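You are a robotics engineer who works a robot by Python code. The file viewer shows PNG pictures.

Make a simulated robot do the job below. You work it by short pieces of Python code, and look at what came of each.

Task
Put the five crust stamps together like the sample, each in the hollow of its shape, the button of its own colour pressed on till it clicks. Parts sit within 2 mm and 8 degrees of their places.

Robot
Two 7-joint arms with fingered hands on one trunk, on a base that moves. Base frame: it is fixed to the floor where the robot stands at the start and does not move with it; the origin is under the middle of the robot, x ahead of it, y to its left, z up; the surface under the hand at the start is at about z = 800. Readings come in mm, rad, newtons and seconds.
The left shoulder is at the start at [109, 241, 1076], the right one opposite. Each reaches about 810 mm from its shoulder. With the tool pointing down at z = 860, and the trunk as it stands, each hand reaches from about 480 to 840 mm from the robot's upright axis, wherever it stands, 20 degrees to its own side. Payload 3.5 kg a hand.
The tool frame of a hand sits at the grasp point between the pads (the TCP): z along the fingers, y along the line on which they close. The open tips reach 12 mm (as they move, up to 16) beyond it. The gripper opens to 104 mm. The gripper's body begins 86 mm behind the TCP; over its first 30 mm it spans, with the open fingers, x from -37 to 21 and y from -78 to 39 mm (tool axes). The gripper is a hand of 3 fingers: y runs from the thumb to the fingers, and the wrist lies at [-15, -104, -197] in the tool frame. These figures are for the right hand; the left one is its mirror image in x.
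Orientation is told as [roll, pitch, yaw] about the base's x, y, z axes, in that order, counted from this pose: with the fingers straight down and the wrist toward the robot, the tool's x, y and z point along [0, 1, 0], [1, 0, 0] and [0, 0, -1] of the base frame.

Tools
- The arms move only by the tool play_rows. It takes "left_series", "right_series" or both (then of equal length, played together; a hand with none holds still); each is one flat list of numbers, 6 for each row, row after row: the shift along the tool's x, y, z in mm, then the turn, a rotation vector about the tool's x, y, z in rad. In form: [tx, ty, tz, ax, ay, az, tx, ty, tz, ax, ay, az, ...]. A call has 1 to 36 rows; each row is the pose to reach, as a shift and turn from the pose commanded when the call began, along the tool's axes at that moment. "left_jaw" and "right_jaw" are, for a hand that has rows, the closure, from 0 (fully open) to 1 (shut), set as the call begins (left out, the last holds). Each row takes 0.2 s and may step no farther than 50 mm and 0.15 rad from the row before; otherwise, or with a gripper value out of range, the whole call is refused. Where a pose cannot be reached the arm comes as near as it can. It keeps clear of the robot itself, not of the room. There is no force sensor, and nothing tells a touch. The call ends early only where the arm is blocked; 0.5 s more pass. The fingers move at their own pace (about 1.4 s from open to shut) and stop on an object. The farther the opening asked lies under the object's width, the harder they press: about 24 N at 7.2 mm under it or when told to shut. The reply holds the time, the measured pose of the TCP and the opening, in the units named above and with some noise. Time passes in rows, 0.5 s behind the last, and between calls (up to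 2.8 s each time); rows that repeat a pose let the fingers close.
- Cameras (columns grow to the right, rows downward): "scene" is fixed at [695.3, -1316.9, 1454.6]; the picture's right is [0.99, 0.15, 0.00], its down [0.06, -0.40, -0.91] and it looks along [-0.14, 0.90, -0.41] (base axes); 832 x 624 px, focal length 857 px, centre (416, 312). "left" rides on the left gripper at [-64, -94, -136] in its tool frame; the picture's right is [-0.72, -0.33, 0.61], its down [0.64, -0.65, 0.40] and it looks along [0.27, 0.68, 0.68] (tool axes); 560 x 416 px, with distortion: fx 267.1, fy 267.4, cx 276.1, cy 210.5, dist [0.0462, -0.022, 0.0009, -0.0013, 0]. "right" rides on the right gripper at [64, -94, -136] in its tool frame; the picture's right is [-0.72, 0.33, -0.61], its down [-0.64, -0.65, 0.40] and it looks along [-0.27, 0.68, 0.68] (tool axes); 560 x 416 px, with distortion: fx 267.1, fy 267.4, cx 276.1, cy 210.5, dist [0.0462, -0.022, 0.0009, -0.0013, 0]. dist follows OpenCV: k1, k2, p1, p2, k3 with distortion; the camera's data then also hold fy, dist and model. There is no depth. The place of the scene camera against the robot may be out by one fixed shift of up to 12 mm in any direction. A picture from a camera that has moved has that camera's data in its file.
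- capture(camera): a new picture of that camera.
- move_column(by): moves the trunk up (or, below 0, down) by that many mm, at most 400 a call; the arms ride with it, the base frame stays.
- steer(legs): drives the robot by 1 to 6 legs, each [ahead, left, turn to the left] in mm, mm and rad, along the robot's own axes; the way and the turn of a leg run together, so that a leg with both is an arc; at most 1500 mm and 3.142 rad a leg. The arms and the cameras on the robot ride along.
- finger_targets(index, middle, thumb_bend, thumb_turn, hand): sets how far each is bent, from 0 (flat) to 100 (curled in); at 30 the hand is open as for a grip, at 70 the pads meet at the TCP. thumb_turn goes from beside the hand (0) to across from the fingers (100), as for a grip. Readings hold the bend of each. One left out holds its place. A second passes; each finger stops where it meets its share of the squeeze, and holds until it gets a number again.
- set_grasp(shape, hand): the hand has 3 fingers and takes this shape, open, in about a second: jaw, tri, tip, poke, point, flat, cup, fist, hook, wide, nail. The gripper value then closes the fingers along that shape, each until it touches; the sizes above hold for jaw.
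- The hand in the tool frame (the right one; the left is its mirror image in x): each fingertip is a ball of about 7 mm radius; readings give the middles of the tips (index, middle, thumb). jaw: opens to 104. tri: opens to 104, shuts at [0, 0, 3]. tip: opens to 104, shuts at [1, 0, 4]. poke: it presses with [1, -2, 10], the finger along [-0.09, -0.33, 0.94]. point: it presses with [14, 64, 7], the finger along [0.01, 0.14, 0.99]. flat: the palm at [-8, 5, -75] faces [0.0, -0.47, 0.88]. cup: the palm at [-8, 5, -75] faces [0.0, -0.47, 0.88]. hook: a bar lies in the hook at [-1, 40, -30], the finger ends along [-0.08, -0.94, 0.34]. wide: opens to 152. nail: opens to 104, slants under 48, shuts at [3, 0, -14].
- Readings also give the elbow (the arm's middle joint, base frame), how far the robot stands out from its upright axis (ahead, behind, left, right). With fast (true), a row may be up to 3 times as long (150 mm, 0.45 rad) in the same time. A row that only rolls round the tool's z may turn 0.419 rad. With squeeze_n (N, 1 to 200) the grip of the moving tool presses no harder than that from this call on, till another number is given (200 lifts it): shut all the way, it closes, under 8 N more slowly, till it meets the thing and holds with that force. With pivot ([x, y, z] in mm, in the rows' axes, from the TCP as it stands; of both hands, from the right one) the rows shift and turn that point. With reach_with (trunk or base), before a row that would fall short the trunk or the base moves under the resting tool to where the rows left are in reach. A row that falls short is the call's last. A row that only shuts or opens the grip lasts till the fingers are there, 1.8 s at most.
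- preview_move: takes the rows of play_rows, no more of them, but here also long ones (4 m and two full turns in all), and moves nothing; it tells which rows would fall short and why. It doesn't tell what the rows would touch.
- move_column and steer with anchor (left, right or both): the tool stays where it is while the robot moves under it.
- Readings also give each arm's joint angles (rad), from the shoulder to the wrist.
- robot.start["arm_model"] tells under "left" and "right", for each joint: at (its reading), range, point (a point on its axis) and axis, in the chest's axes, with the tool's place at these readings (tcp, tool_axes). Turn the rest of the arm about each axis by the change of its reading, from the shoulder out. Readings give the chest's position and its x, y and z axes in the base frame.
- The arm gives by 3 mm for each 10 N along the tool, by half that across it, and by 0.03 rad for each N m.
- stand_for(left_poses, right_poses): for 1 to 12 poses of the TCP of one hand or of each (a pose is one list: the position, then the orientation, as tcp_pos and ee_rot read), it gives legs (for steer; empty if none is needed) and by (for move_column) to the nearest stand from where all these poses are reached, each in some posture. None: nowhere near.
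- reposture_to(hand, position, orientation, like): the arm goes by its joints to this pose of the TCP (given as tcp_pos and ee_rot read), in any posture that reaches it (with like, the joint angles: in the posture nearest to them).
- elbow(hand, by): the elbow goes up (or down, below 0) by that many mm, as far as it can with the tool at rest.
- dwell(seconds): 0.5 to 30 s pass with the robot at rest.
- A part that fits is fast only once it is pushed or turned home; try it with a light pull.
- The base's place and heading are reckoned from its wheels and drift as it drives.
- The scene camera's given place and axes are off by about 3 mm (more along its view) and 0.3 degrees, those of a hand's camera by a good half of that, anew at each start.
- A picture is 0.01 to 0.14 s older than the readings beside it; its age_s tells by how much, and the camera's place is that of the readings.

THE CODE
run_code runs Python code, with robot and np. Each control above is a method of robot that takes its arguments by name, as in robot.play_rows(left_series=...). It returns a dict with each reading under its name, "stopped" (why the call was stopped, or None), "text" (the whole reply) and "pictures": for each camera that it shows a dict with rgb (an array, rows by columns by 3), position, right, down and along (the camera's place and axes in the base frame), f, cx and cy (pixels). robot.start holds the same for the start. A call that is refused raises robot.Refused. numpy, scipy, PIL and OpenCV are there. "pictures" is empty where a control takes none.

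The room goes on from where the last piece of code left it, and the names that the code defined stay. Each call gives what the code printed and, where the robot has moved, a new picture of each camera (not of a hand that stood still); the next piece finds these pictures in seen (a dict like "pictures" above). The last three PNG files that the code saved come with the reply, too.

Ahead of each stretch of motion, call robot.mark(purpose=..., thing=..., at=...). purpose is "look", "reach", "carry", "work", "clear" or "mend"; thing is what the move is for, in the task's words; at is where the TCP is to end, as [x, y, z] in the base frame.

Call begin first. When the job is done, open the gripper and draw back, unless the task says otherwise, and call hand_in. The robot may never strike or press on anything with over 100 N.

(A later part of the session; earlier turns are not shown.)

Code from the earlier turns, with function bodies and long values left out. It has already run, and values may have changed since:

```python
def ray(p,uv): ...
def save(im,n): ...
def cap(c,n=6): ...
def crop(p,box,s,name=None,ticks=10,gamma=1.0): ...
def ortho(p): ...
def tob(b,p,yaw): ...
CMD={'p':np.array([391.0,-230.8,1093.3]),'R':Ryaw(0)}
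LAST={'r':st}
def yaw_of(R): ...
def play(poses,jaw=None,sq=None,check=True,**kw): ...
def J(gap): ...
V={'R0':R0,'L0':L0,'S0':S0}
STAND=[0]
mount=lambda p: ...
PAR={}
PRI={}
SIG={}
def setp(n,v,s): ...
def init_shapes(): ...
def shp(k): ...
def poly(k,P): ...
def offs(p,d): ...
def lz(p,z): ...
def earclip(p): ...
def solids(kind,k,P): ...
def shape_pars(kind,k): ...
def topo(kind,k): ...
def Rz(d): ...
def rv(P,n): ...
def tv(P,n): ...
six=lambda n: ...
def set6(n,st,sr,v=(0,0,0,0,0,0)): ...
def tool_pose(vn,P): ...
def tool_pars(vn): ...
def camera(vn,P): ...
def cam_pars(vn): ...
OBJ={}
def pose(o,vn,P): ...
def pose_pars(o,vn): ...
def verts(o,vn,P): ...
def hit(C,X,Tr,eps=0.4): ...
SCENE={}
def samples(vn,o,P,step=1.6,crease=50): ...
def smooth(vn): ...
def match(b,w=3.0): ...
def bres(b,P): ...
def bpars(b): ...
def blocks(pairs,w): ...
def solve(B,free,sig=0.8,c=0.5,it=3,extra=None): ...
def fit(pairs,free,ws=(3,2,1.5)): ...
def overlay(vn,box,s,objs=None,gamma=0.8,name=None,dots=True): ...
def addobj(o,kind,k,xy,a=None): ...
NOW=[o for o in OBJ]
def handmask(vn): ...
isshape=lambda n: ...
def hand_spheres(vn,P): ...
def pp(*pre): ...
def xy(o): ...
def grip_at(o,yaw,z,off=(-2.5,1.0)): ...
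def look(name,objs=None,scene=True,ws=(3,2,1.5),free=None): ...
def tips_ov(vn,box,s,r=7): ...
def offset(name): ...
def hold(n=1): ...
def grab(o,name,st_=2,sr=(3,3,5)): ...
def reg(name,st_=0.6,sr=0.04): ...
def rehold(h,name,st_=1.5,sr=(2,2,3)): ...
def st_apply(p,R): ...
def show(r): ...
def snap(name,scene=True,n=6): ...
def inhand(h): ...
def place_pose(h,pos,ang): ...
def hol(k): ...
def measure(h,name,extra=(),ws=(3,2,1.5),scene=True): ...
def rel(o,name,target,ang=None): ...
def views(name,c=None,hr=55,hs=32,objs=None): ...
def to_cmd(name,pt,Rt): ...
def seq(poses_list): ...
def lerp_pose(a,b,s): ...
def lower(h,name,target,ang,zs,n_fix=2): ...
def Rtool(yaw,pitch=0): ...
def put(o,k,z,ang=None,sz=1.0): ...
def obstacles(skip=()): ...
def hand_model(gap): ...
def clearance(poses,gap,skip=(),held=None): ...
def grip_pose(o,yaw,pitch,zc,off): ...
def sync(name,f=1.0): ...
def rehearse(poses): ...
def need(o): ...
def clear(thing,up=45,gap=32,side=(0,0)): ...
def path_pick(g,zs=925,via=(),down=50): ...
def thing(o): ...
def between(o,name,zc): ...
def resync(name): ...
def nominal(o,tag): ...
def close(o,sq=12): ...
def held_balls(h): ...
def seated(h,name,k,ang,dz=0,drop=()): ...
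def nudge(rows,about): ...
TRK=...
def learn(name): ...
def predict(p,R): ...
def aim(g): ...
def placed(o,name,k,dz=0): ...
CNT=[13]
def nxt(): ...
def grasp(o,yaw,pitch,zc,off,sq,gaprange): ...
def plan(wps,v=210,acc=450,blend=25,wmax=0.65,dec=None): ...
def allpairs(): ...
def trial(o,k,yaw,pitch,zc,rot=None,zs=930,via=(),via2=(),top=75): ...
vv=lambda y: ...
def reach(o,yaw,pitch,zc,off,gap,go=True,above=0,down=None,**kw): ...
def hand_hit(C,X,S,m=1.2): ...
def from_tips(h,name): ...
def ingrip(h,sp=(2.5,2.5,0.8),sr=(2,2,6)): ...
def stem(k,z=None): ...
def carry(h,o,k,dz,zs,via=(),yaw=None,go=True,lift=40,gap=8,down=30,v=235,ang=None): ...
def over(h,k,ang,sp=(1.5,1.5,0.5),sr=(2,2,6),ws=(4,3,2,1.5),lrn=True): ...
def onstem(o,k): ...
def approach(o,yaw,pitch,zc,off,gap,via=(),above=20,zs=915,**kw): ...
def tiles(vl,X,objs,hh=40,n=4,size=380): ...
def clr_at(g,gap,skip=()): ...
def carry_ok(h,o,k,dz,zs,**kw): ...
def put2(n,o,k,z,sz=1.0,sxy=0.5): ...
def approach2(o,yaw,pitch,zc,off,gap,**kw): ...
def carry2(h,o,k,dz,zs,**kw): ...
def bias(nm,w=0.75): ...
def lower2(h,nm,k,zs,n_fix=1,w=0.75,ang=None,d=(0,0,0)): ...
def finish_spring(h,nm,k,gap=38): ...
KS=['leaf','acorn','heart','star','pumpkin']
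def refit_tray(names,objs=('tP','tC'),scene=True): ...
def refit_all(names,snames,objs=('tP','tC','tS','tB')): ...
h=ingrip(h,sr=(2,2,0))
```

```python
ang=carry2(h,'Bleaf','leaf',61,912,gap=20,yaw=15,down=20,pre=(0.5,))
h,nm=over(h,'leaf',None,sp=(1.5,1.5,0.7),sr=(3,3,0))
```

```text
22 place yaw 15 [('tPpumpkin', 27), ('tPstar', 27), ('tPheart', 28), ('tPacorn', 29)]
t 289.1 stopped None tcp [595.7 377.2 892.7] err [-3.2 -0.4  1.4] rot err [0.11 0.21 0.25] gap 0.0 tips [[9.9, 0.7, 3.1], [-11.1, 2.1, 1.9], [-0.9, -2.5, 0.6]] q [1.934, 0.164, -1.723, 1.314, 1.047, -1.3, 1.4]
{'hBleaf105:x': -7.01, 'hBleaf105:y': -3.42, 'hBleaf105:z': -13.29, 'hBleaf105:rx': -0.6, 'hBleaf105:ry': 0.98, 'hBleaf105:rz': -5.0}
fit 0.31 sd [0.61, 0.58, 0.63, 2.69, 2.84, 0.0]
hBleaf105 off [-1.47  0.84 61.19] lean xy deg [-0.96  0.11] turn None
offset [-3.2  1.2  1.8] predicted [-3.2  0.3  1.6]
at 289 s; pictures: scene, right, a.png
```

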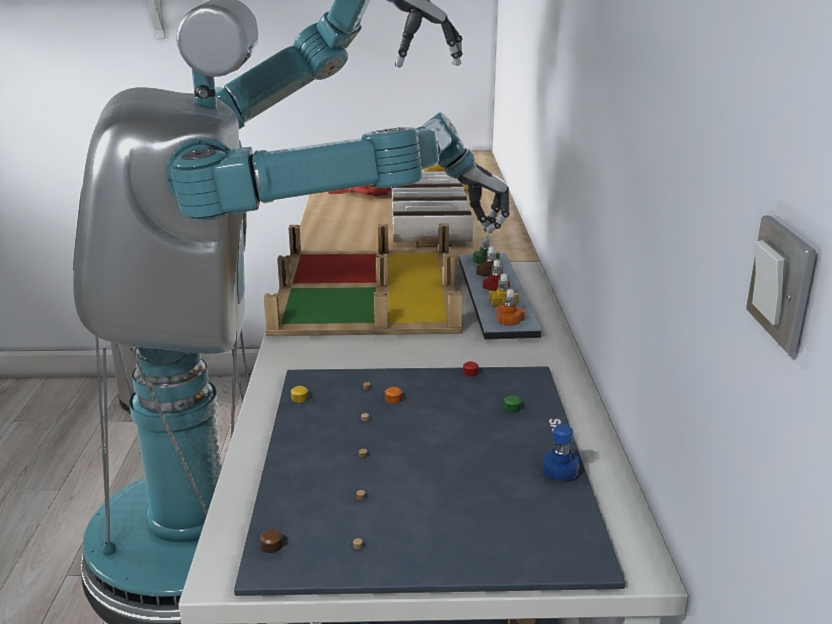

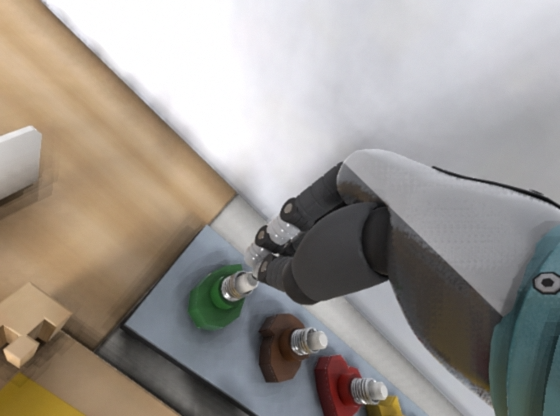

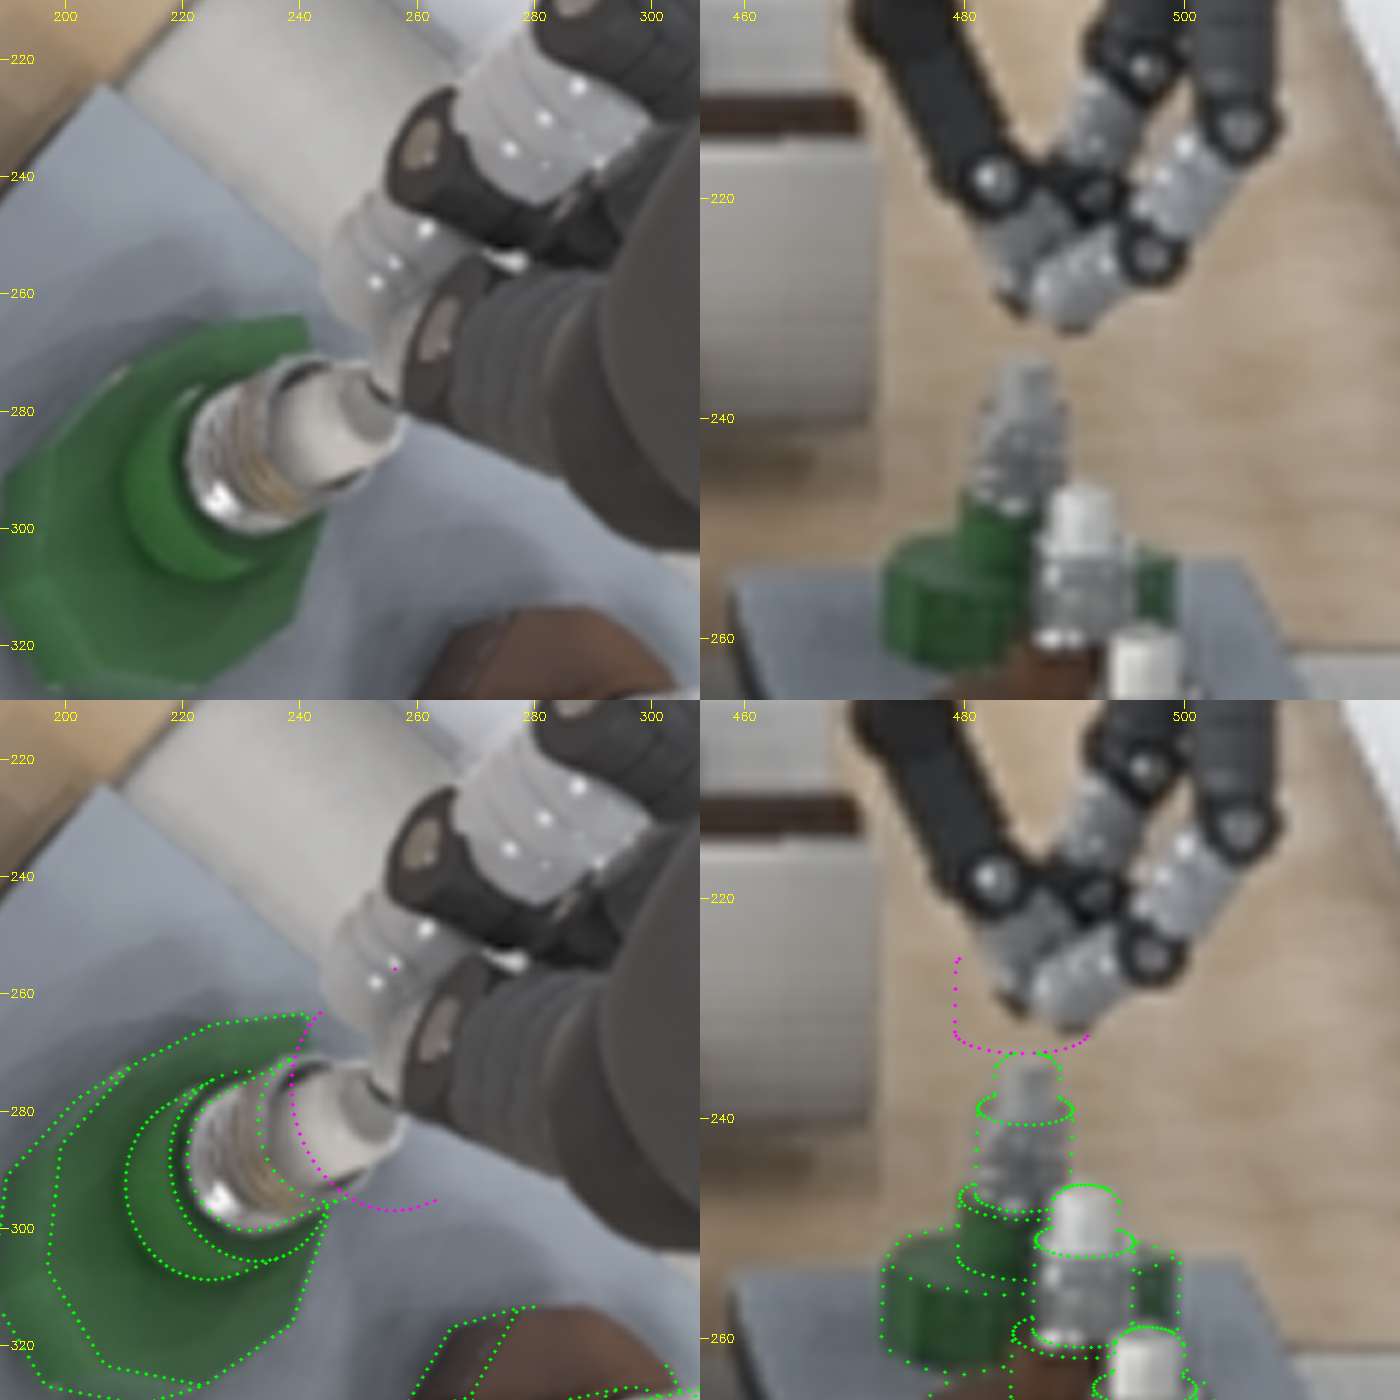

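```python
cam=camera('S105',PAR)
d=ray(cam,np.array([513.,403.]));C=cam['position'];X=C+d*(PAR['zmat']+7.5-C[2])/d[2];print(X)
s=ortho(cap('scene',8));s.pop('all');s['stand']=STAND[0];V['S105']=s
addobj('Bleaf2','B','leaf',X[:2]);SCENE['S105']=[o for o in SCENE['S105'] if o[0]!='h']+['Bleaf2']
print(fit([('S105','Bleaf2')],lambda n:n.startswith('Bleaf2:'),(3,2,1.5))[0]);pp('Bleaf2:')
ims=[]
for q in ((513,403),(471,369),(394,395)):
    box=(q[0]-20,q[1]-20,q[0]+20,q[1]+20);ims.append(np.vstack([crop(V['S105'],box,12,gamma=0.7,ticks=20)[:480,:480],overlay('S105',box,12)[:480,:480]]))
save(np.hstack(ims),'b.png')
```

```text
[ 677.1289031  -210.24515958  818.24385409]
0.14
{'Bleaf2:x': 675.88, 'Bleaf2:y': -210.39}
at 289 s; pictures: b.png
```

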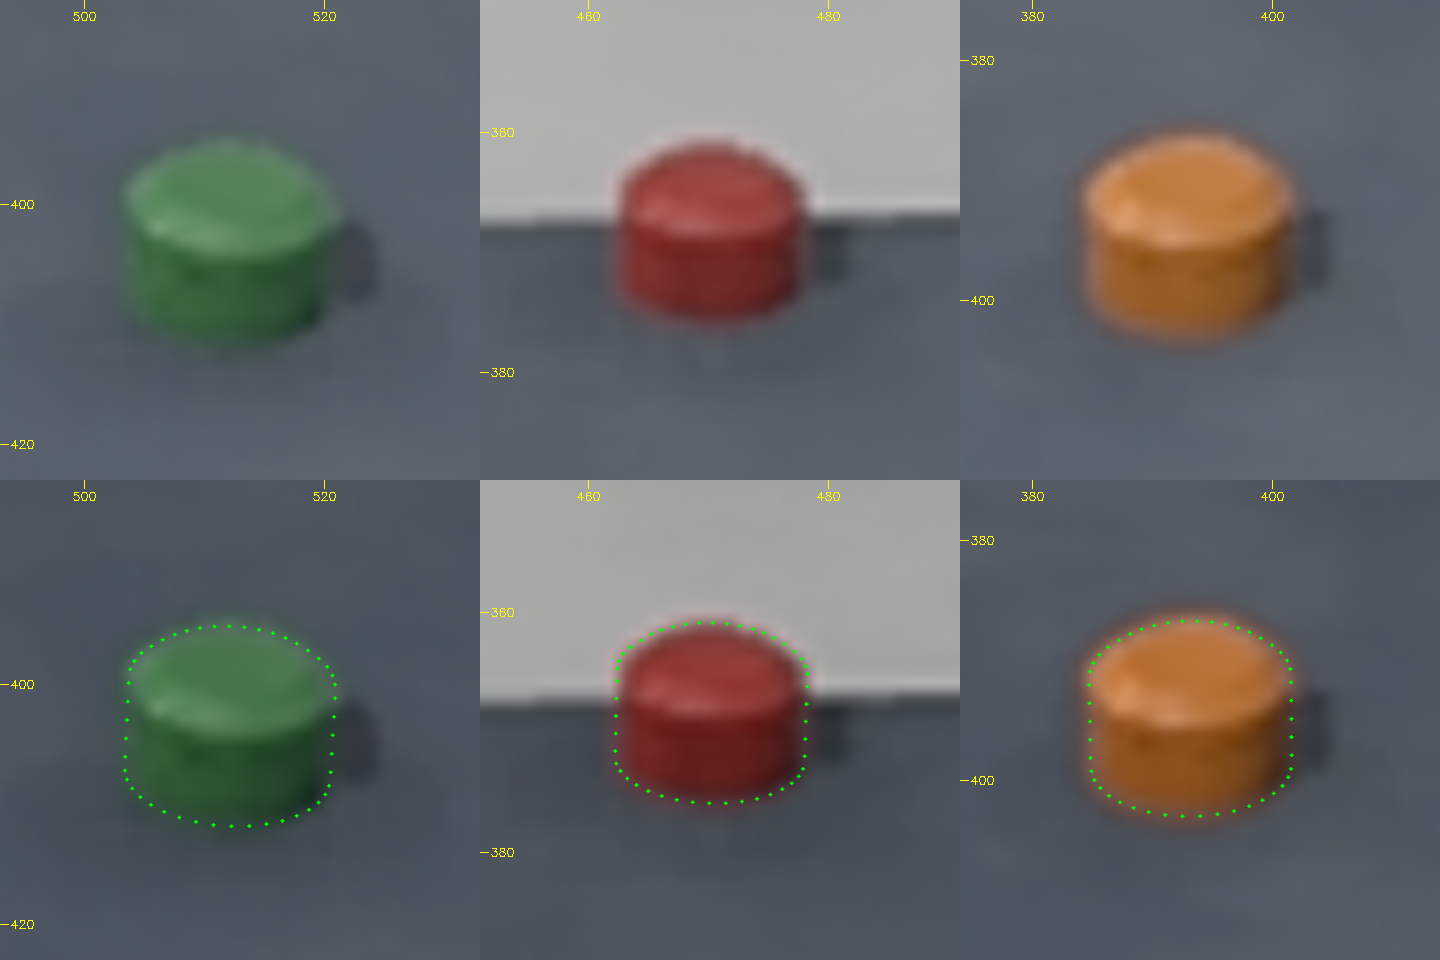

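```python
TRK.pop()
OBJ['Bleaf_old']=OBJ['Bleaf']
for c in 'xy':
    setp('Bleaf_old:'+c,PAR['Bleaf:'+c],10);setp('Bleaf:'+c,PAR['Bleaf2:'+c],1.0)
for v in SCENE: SCENE[v]=['Bleaf_old' if o=='Bleaf' else ('Bleaf' if o=='Bleaf2' else o) for o in SCENE[v]]
NOW.append('Bleaf')
_mark=robot.mark
class _M:
    override=None
def mark2(**kw):
    if _M.override: kw['purpose']=_M.override
    return _mark(**kw)
try:
    robot.mark=mark2;print('patched')
except Exception as e: print('cannot patch',e)
print(xy('Bleaf'),[(y,clr_at(grip_pose('Bleaf',y,-2,9.5,(-1.5,-1)),42,('Bleaf',))[:2]) for y in (5,)])
```

```text
patched
[ 675.87560427 -210.38668548] [(5, [('wall', 78), ('Bheart', 86)])]
at 289 s; pictures: none, as the robot has not moved
```

```python
assert robot.mark is mark2
_M.override='mend'
r=approach2('Bleaf',5,-2,9.0,(-0.7,0),42,above=20)
```

```text
21 [('Bleaf', 14), ('tPleaf', 14), ('tSleaf', 20), ('tPpumpkin', 31)]
t 293.6 stopped None tcp [ 676.7 -210.2  841.2] err [-2.  -0.3 -1.2] rot err [-0.12 -0.13  0.27] gap 41.1 tips [[5.1, 27.4, 3.4], [-11.4, 28.5, 4.0], [0.4, -29.8, 2.9]] q [1.845, 1.609, -1.756, 1.599, 1.295, -0.775, 0.429]
fit 0.18 tool [ 676.7 -210.4  842.4] minus cmd [-1.9 -0.4 -0.1] rpy [-0.16 -2.2   5.37]
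{'v106:x': 0.24, 'v106:y': -1.0, 'v106:z': -0.47, 'v106:rx': -0.0, 'v106:ry': -0.0, 'v106:rz': 0.0}
moved [0.07 0.03]
{'Bleaf:x': 675.95, 'Bleaf:y': -210.36}
at 294 s; pictures: scene, right, a.png
```

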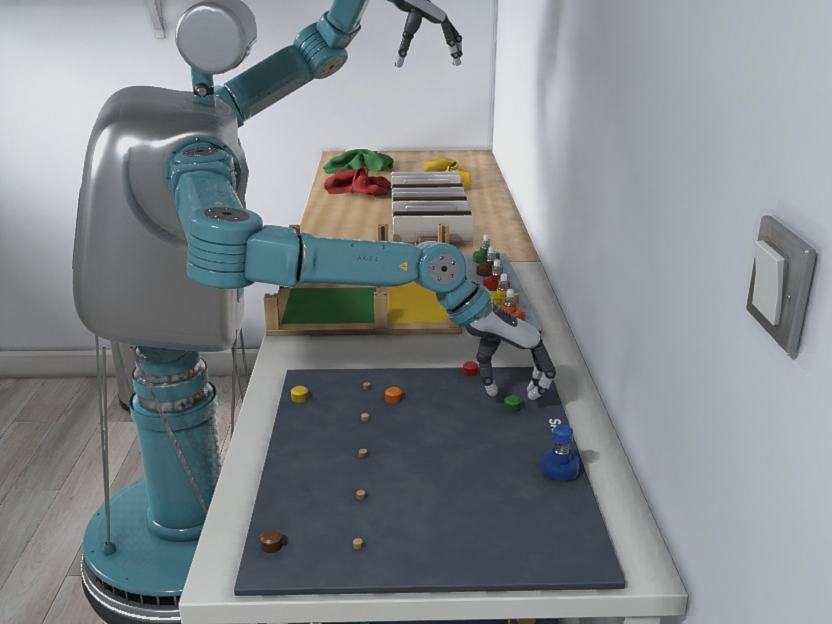

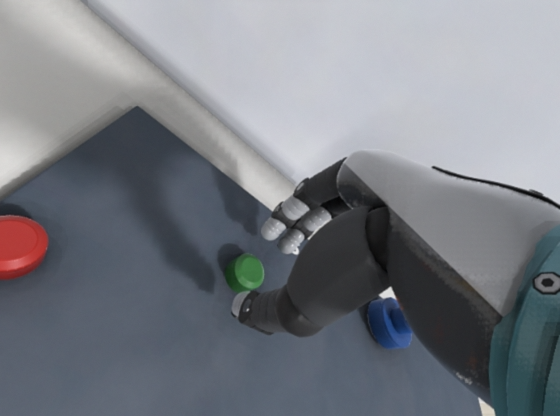

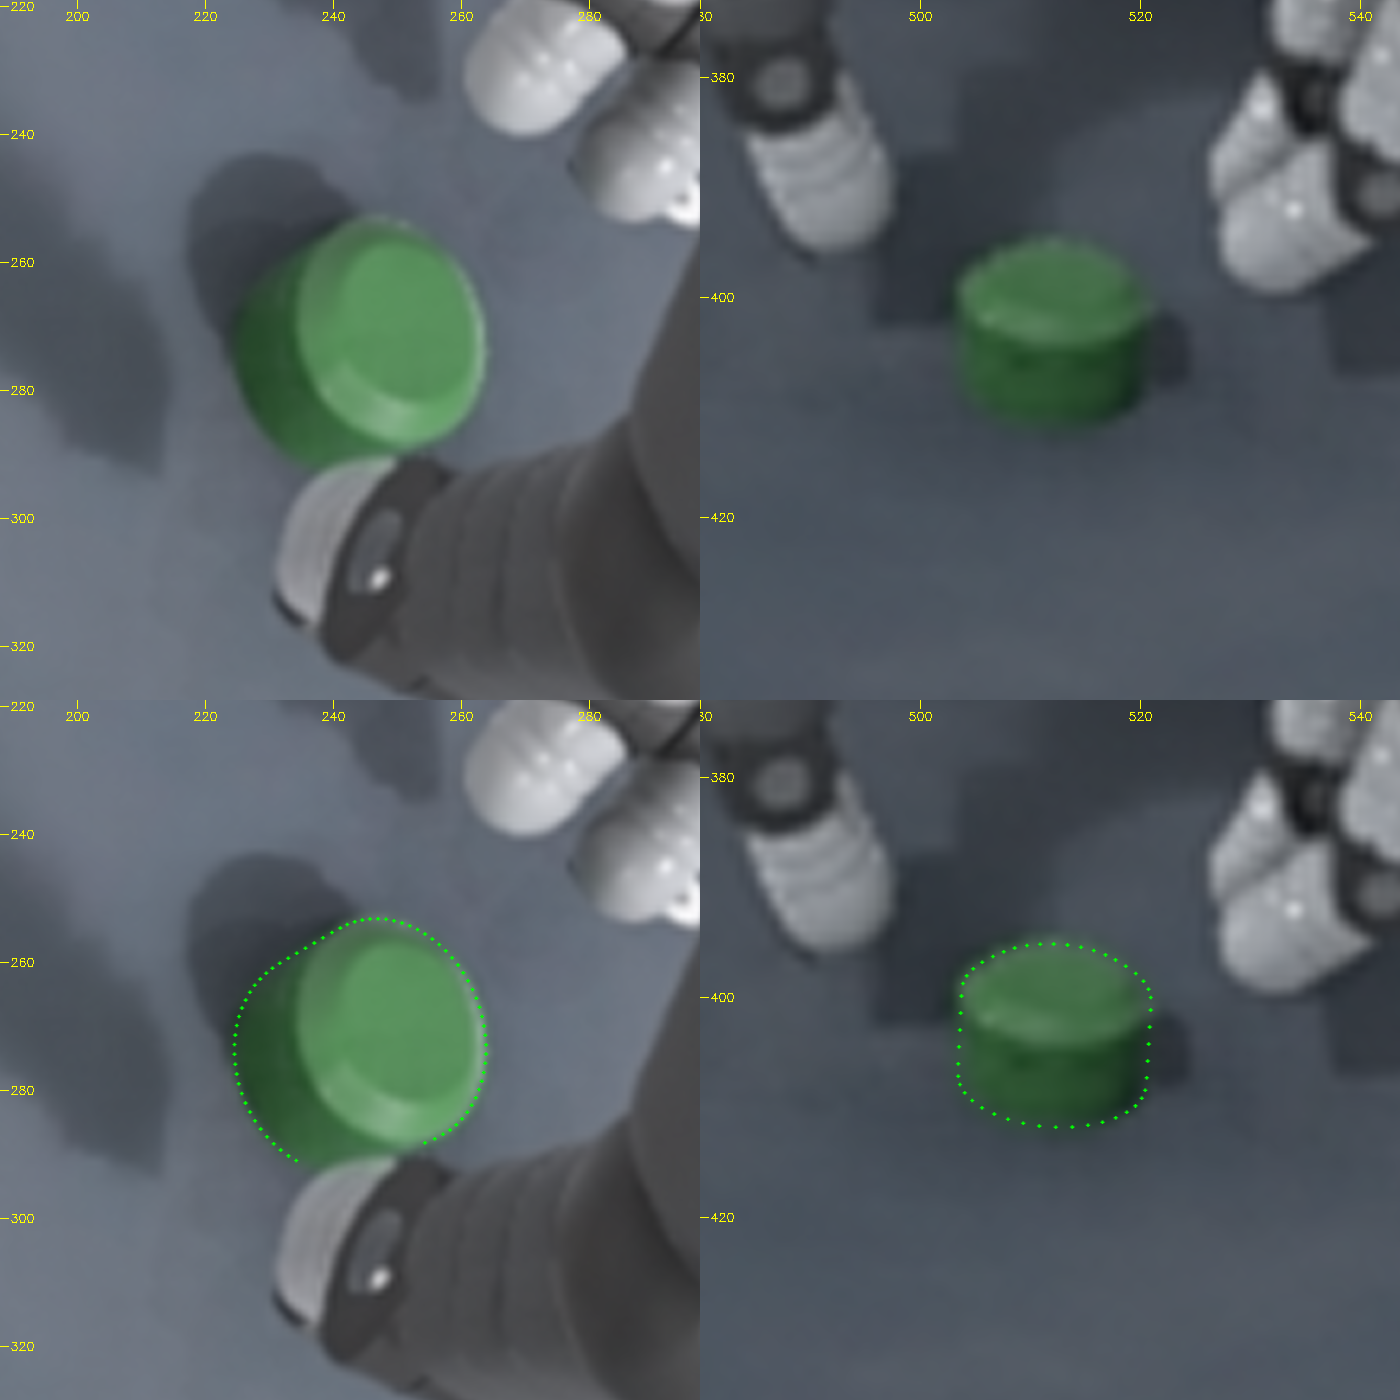

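```python
def descend(o,yaw,pitch,zc,off):
    name=str(CNT[0]);learn(name)
    g=grip_pose(o,yaw,pitch,zc,off);d=offset(name)[0]-bias(name,0.5);assert np.linalg.norm((g[0]-d-CMD['p'])[:2])<6
    robot.mark(purpose='reach',thing=thing(o),at=g[0].round(1).tolist())
    play(plan([(g[0]-d,g[1])],v=70,acc=160))
    name=nxt();look(name);learn(name);between(o,name,zc);views(name,np.r_[xy(o),PAR['zmat']+8])
    e=g[0]-tool_pose('R'+name,PAR)[0];print('to correct',e.round(2));return g,e
g,e=descend('Bleaf',5,-2,9.0,(-0.7,0))
```

```text
offset [-1.9 -0.4 -0.1] predicted [-3.   0.2  0.6]
t 294.7 stopped None tcp [ 674.5 -208.8  823.7] err [-3.6  0.7  0.9] rot err [-0.12 -0.13  0.27] gap 41.1 tips [[5.1, 27.4, 3.4], [-11.4, 28.5, 4.0], [0.4, -29.8, 2.9]] q [1.806, 1.6, -1.78, 1.597, 1.272, -0.716, 0.463]
fit 0.16 tool [ 675.2 -209.3  823.8] minus cmd [-3.   0.2  0.9] rpy [-0.18 -2.17  5.28]
{'v107:x': -0.04, 'v107:y': -0.31, 'v107:z': -0.15, 'v107:rx': -0.01, 'v107:ry': -0.0, 'v107:rz': 0.01}
offset [-3.   0.2  0.9] predicted [-2.8  0.1  0.5]
Bleaf in tool [-1.1   0.53  4.04]
to correct [ 0.61 -0.36 -0.71]
at 295 s; pictures: scene, right, a.png
```

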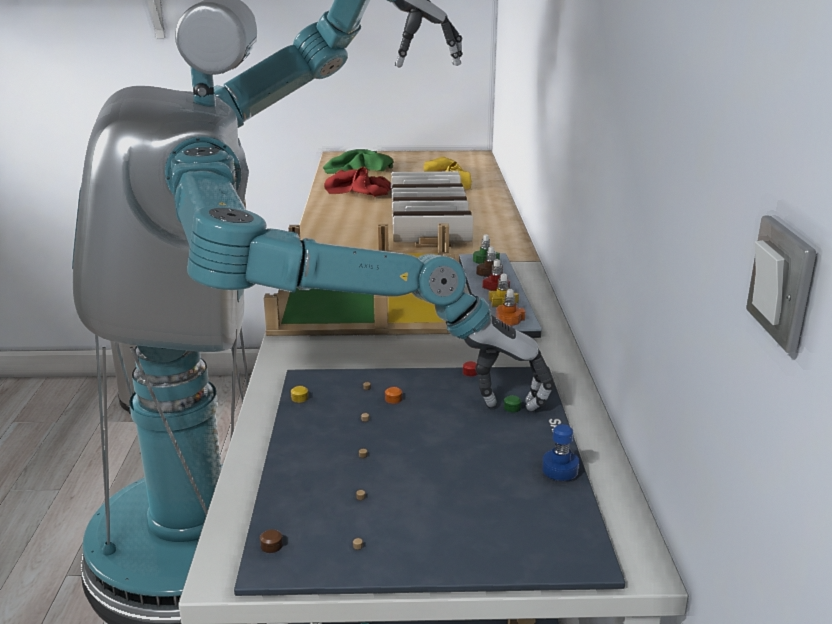

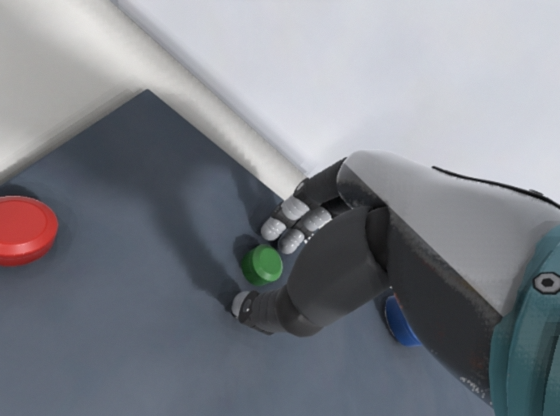

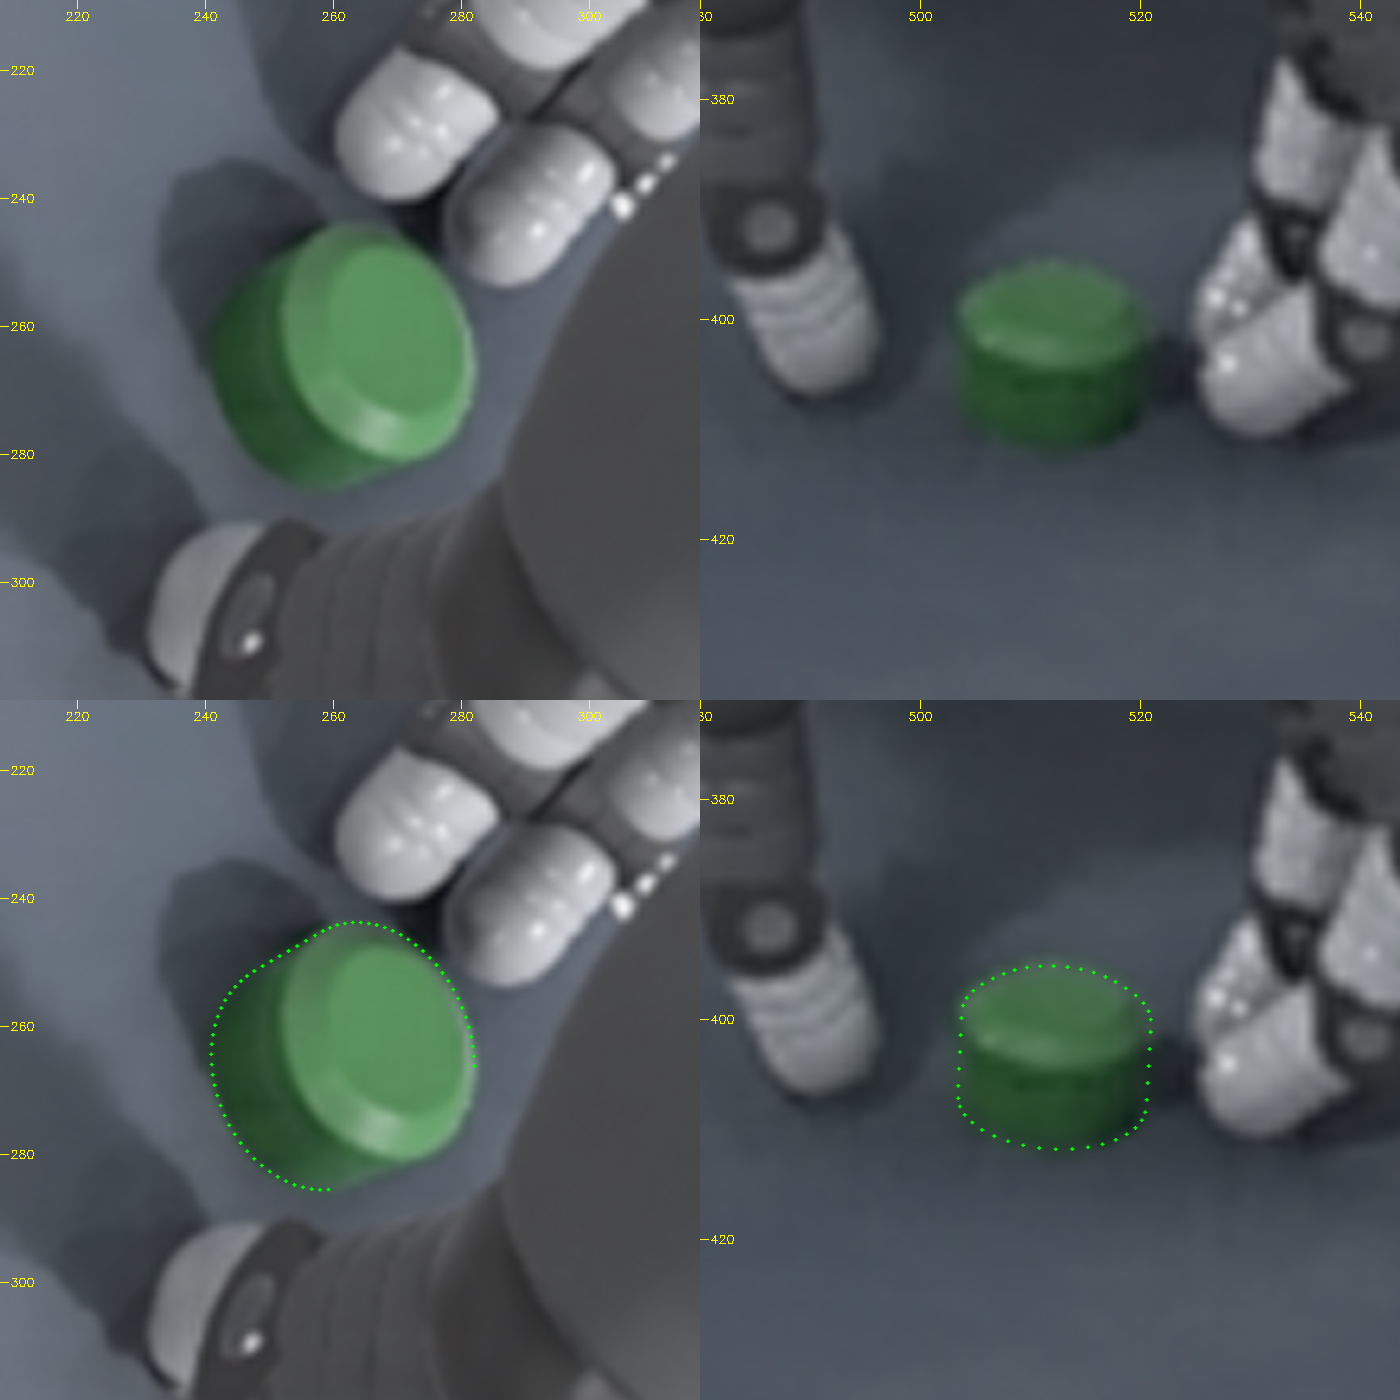

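```python
def close_on(o,g,e,gap,sq,n=4):
    p=CMD['p']+e;r=play([(p,CMD['R'])]*n,jaw=J(gap),sq=sq,check=False);NOW.remove(o)
    sv=CMD['p'];CMD['p']=g[0];h=nominal(o,'0');CMD['p']=sv;return h
h=close_on('Bleaf',g,e,16,8)
h=ingrip(h,sr=(2,2,0));print(LAST['r']['right_bend'])
```

```text
t 296.0 stopped None tcp [ 674.7 -208.9  823.3] err [-4.   0.9  1.2] rot err [-0.07 -0.12  0.33] gap 18.8 tips [[6.4, 15.1, 4.7], [-11.4, 15.5, 3.7], [-0.2, -17.7, 2.7]] q [1.805, 1.599, -1.78, 1.593, 1.274, -0.716, 0.461]
fit 0.14 tool [ 675.3 -209.4  823.3] minus cmd [-3.4  0.4  1.1] rpy [-0.18 -2.09  5.27]
{'v108:x': 0.02, 'v108:y': -0.3, 'v108:z': -0.31, 'v108:rx': -0.0, 'v108:ry': -0.0, 'v108:rz': 0.0}
axis from tips [-2.9 -0.3]
{'hBleaf108:x': -2.58, 'hBleaf108:y': -1.89, 'hBleaf108:z': -12.47, 'hBleaf108:rx': 0.2, 'hBleaf108:ry': 1.91, 'hBleaf108:rz': -5.0}
fit 0.16 sd [0.44, 0.39, 0.46, 1.81, 1.91, 0.0]
[64.0, 64.0, 62.0, 100.0]
at 296 s; pictures: scene, right, a.png
```

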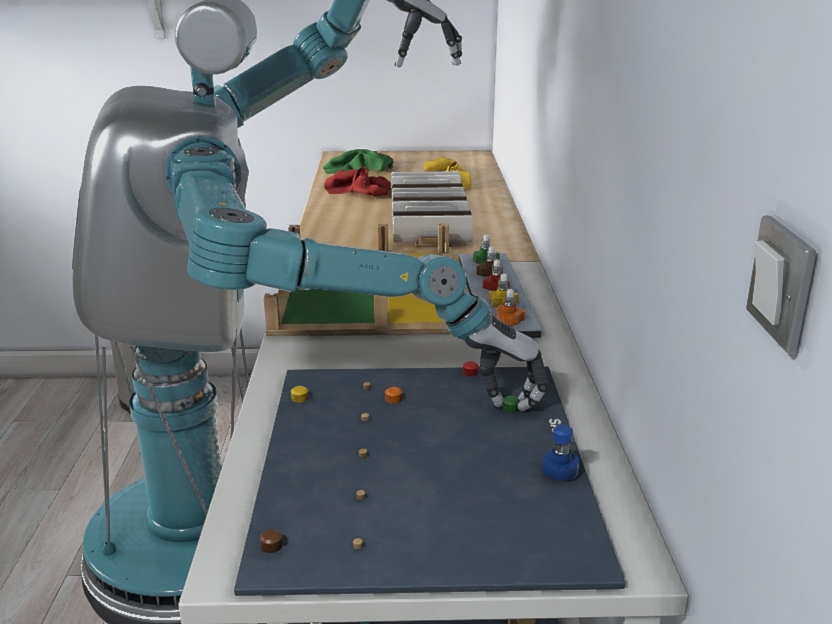

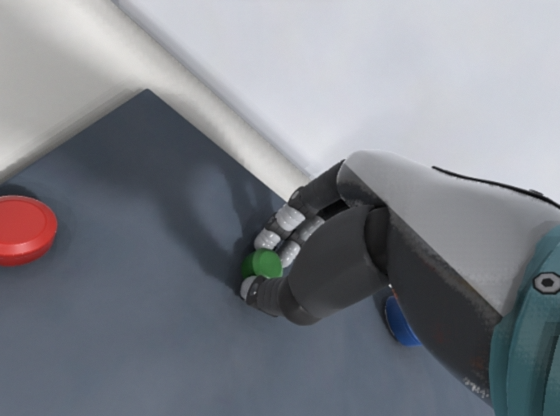

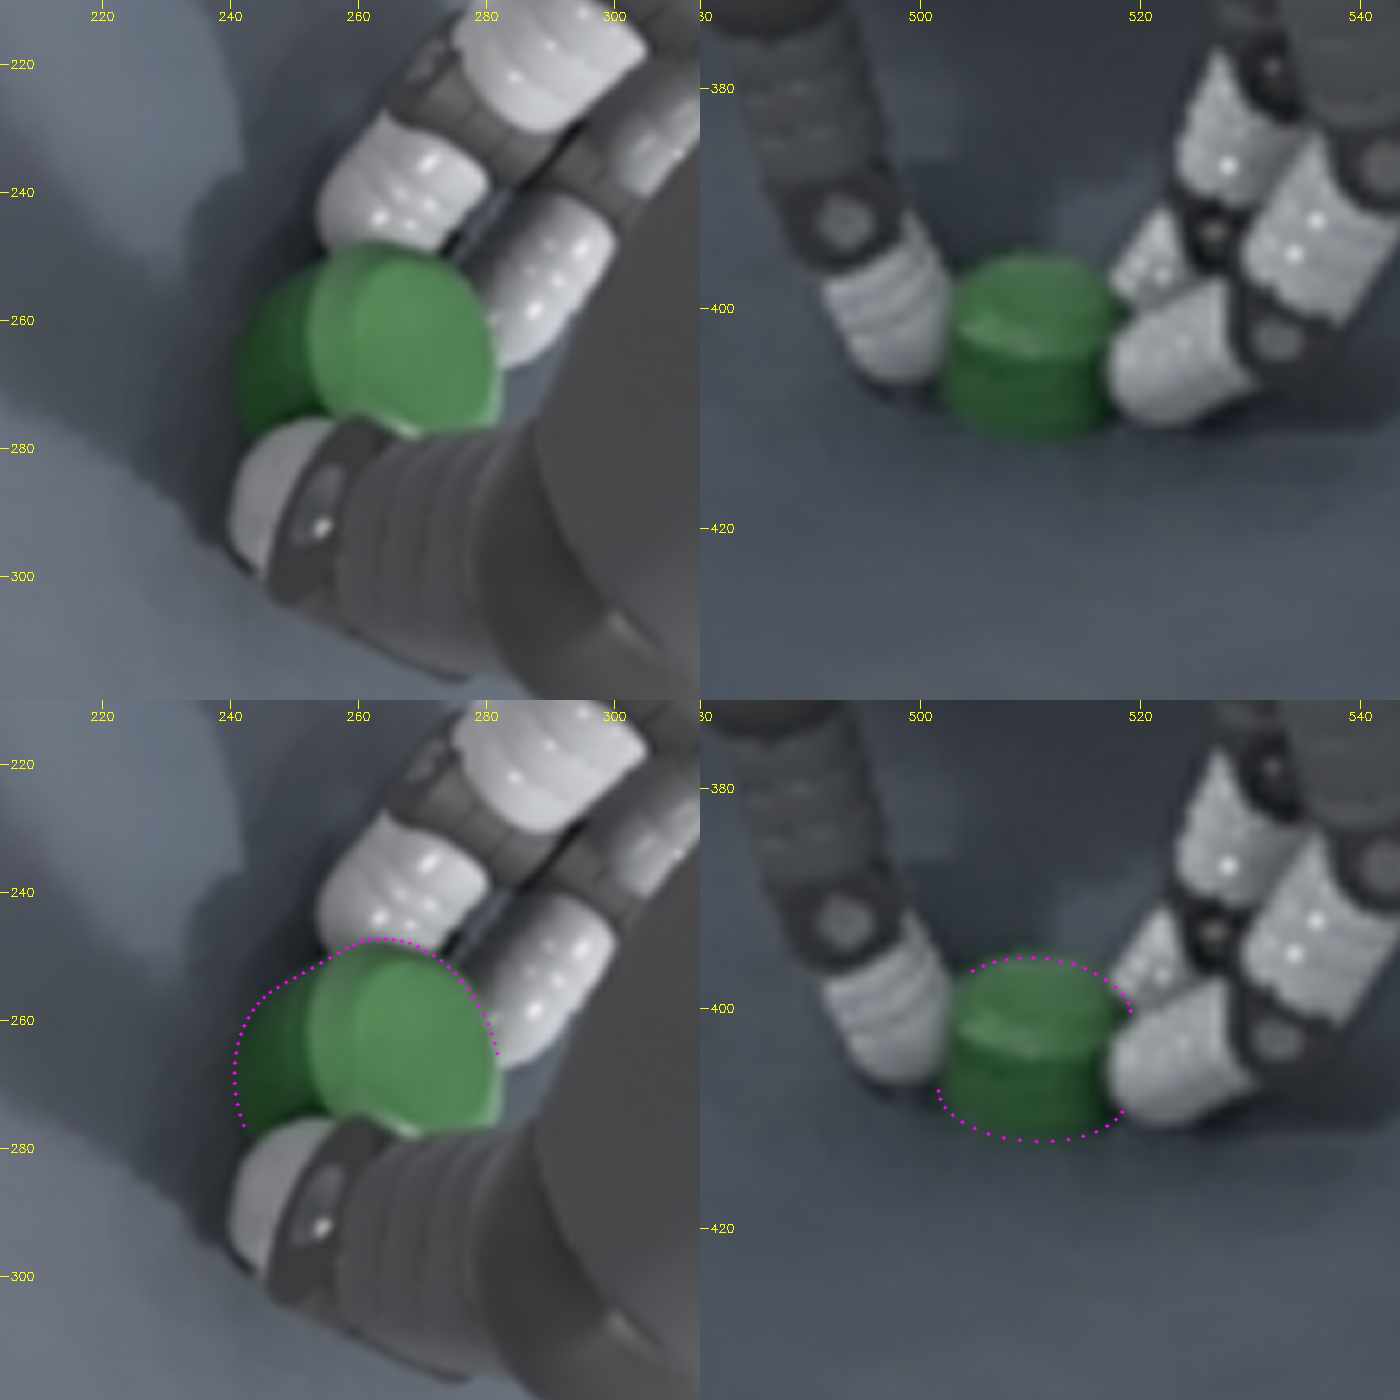

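```python
robot.mark(purpose='carry',thing='leaf button',at=(CMD['p']+[0,0,12]).round(1).tolist())
r=play(plan([(CMD['p']+[0,0,12],CMD['R'])],v=40,acc=100))
h=ingrip(h,sp=(2.5,2.5,2),sr=(3,3,0))
```

```text
t 297.4 stopped None tcp [ 675.7 -210.6  833.3] err [-3.  -0.8 -0.8] rot err [-0.07 -0.12  0.27] gap 17.4 tips [[7.4, 15.6, 4.4], [-11.1, 14.5, 3.7], [1.1, -19.4, 2.2]] q [1.817, 1.606, -1.756, 1.595, 1.288, -0.747, 0.44]
fit 0.11 tool [ 676.6 -210.4  833.7] minus cmd [-2.2 -0.6 -0.4] rpy [-0.22 -2.21  5.37]
{'v109:x': 0.08, 'v109:y': -1.11, 'v109:z': -0.32, 'v109:rx': -0.0, 'v109:ry': -0.0, 'v109:rz': 0.01}
axis from tips [-1. -1.]
{'hBleaf109:x': -2.72, 'hBleaf109:y': -0.94, 'hBleaf109:z': -13.06, 'hBleaf109:rx': 0.93, 'hBleaf109:ry': 1.35, 'hBleaf109:rz': -5.0}
fit 0.15 sd [0.55, 0.42, 0.59, 2.32, 2.64, 0.0]
at 297 s; pictures: scene, right, a.png
```

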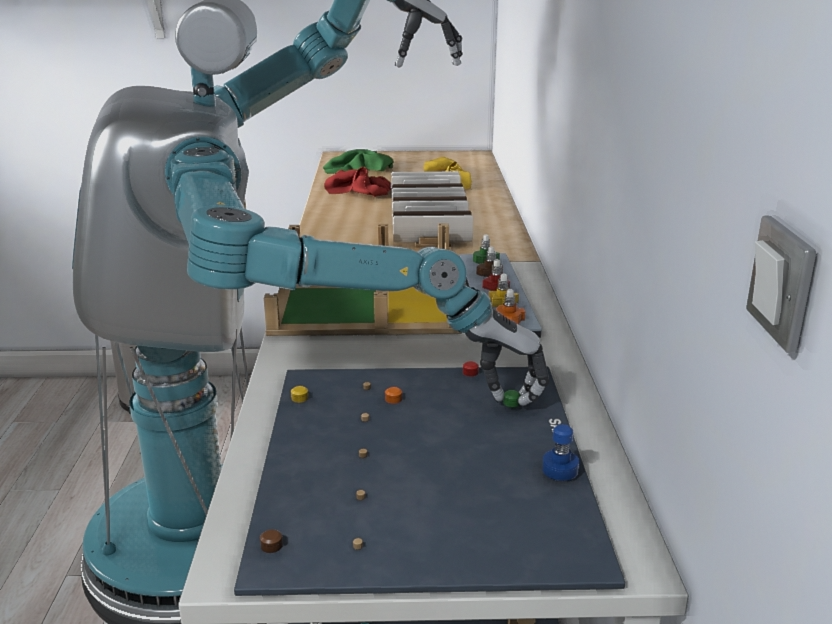

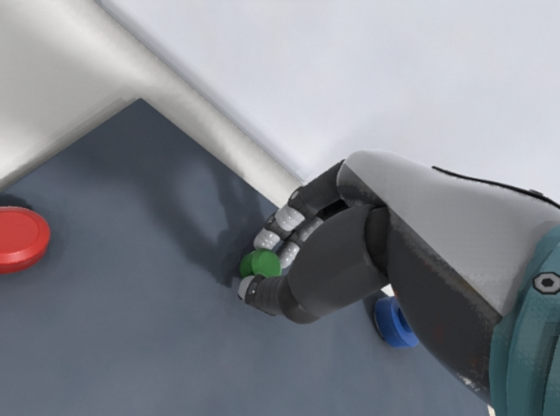

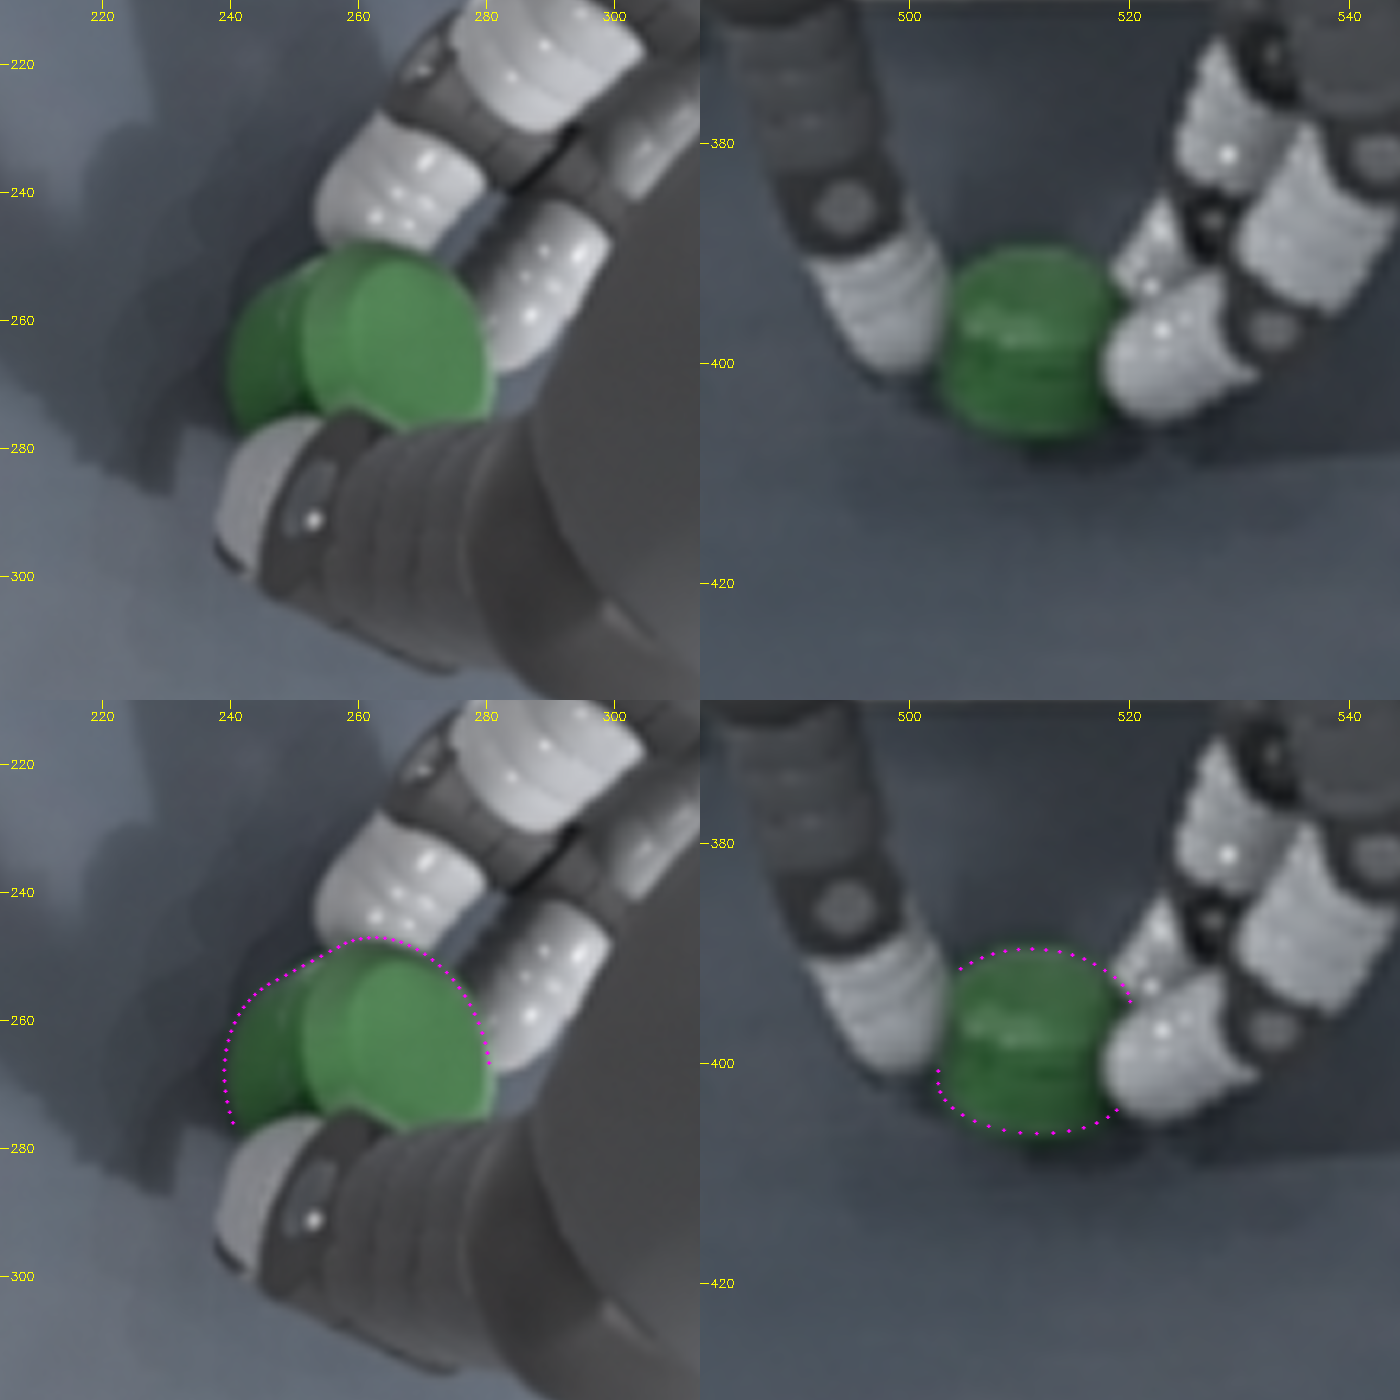

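```python
_M.override=None;PAR[h+':rx']=0.3;PAR[h+':ry']=1.9
ang=carry2(h,'Bleaf','leaf',61,912,gap=20,yaw=15,down=20,sq=6,lift=30)
h,nm=over(h,'leaf',None,sp=(1.5,1.5,0.7),sr=(3,3,0))
```

```text
22 place yaw 15 [('tPstar', 28), ('tPpumpkin', 28), ('tPheart', 29), ('tPacorn', 29)]
t 302.2 stopped None tcp [595.1 374.  890.3] err [-1.7 -0.3 -0.7] rot err [ 0.19 -0.05  0.01] gap 19.3 tips [[6.5, 15.7, 4.1], [-10.8, 15.7, 3.3], [-0.5, -19.1, 2.4]] q [1.864, 0.178, -1.634, 1.325, 0.965, -1.361, 1.37]
{'hBleaf110:x': -2.49, 'hBleaf110:y': -2.16, 'hBleaf110:z': -12.9, 'hBleaf110:rx': -0.56, 'hBleaf110:ry': 2.57, 'hBleaf110:rz': -5.0}
fit 0.29 sd [0.42, 0.28, 0.43, 1.77, 2.22, 0.0]
hBleaf110 off [ 2.56 -1.36 60.87] lean xy deg [0.33 0.89] turn None
offset [-1.2  0.   1.3] predicted [-3.2  0.3  1.6]
at 302 s; pictures: scene, right, a.png
```

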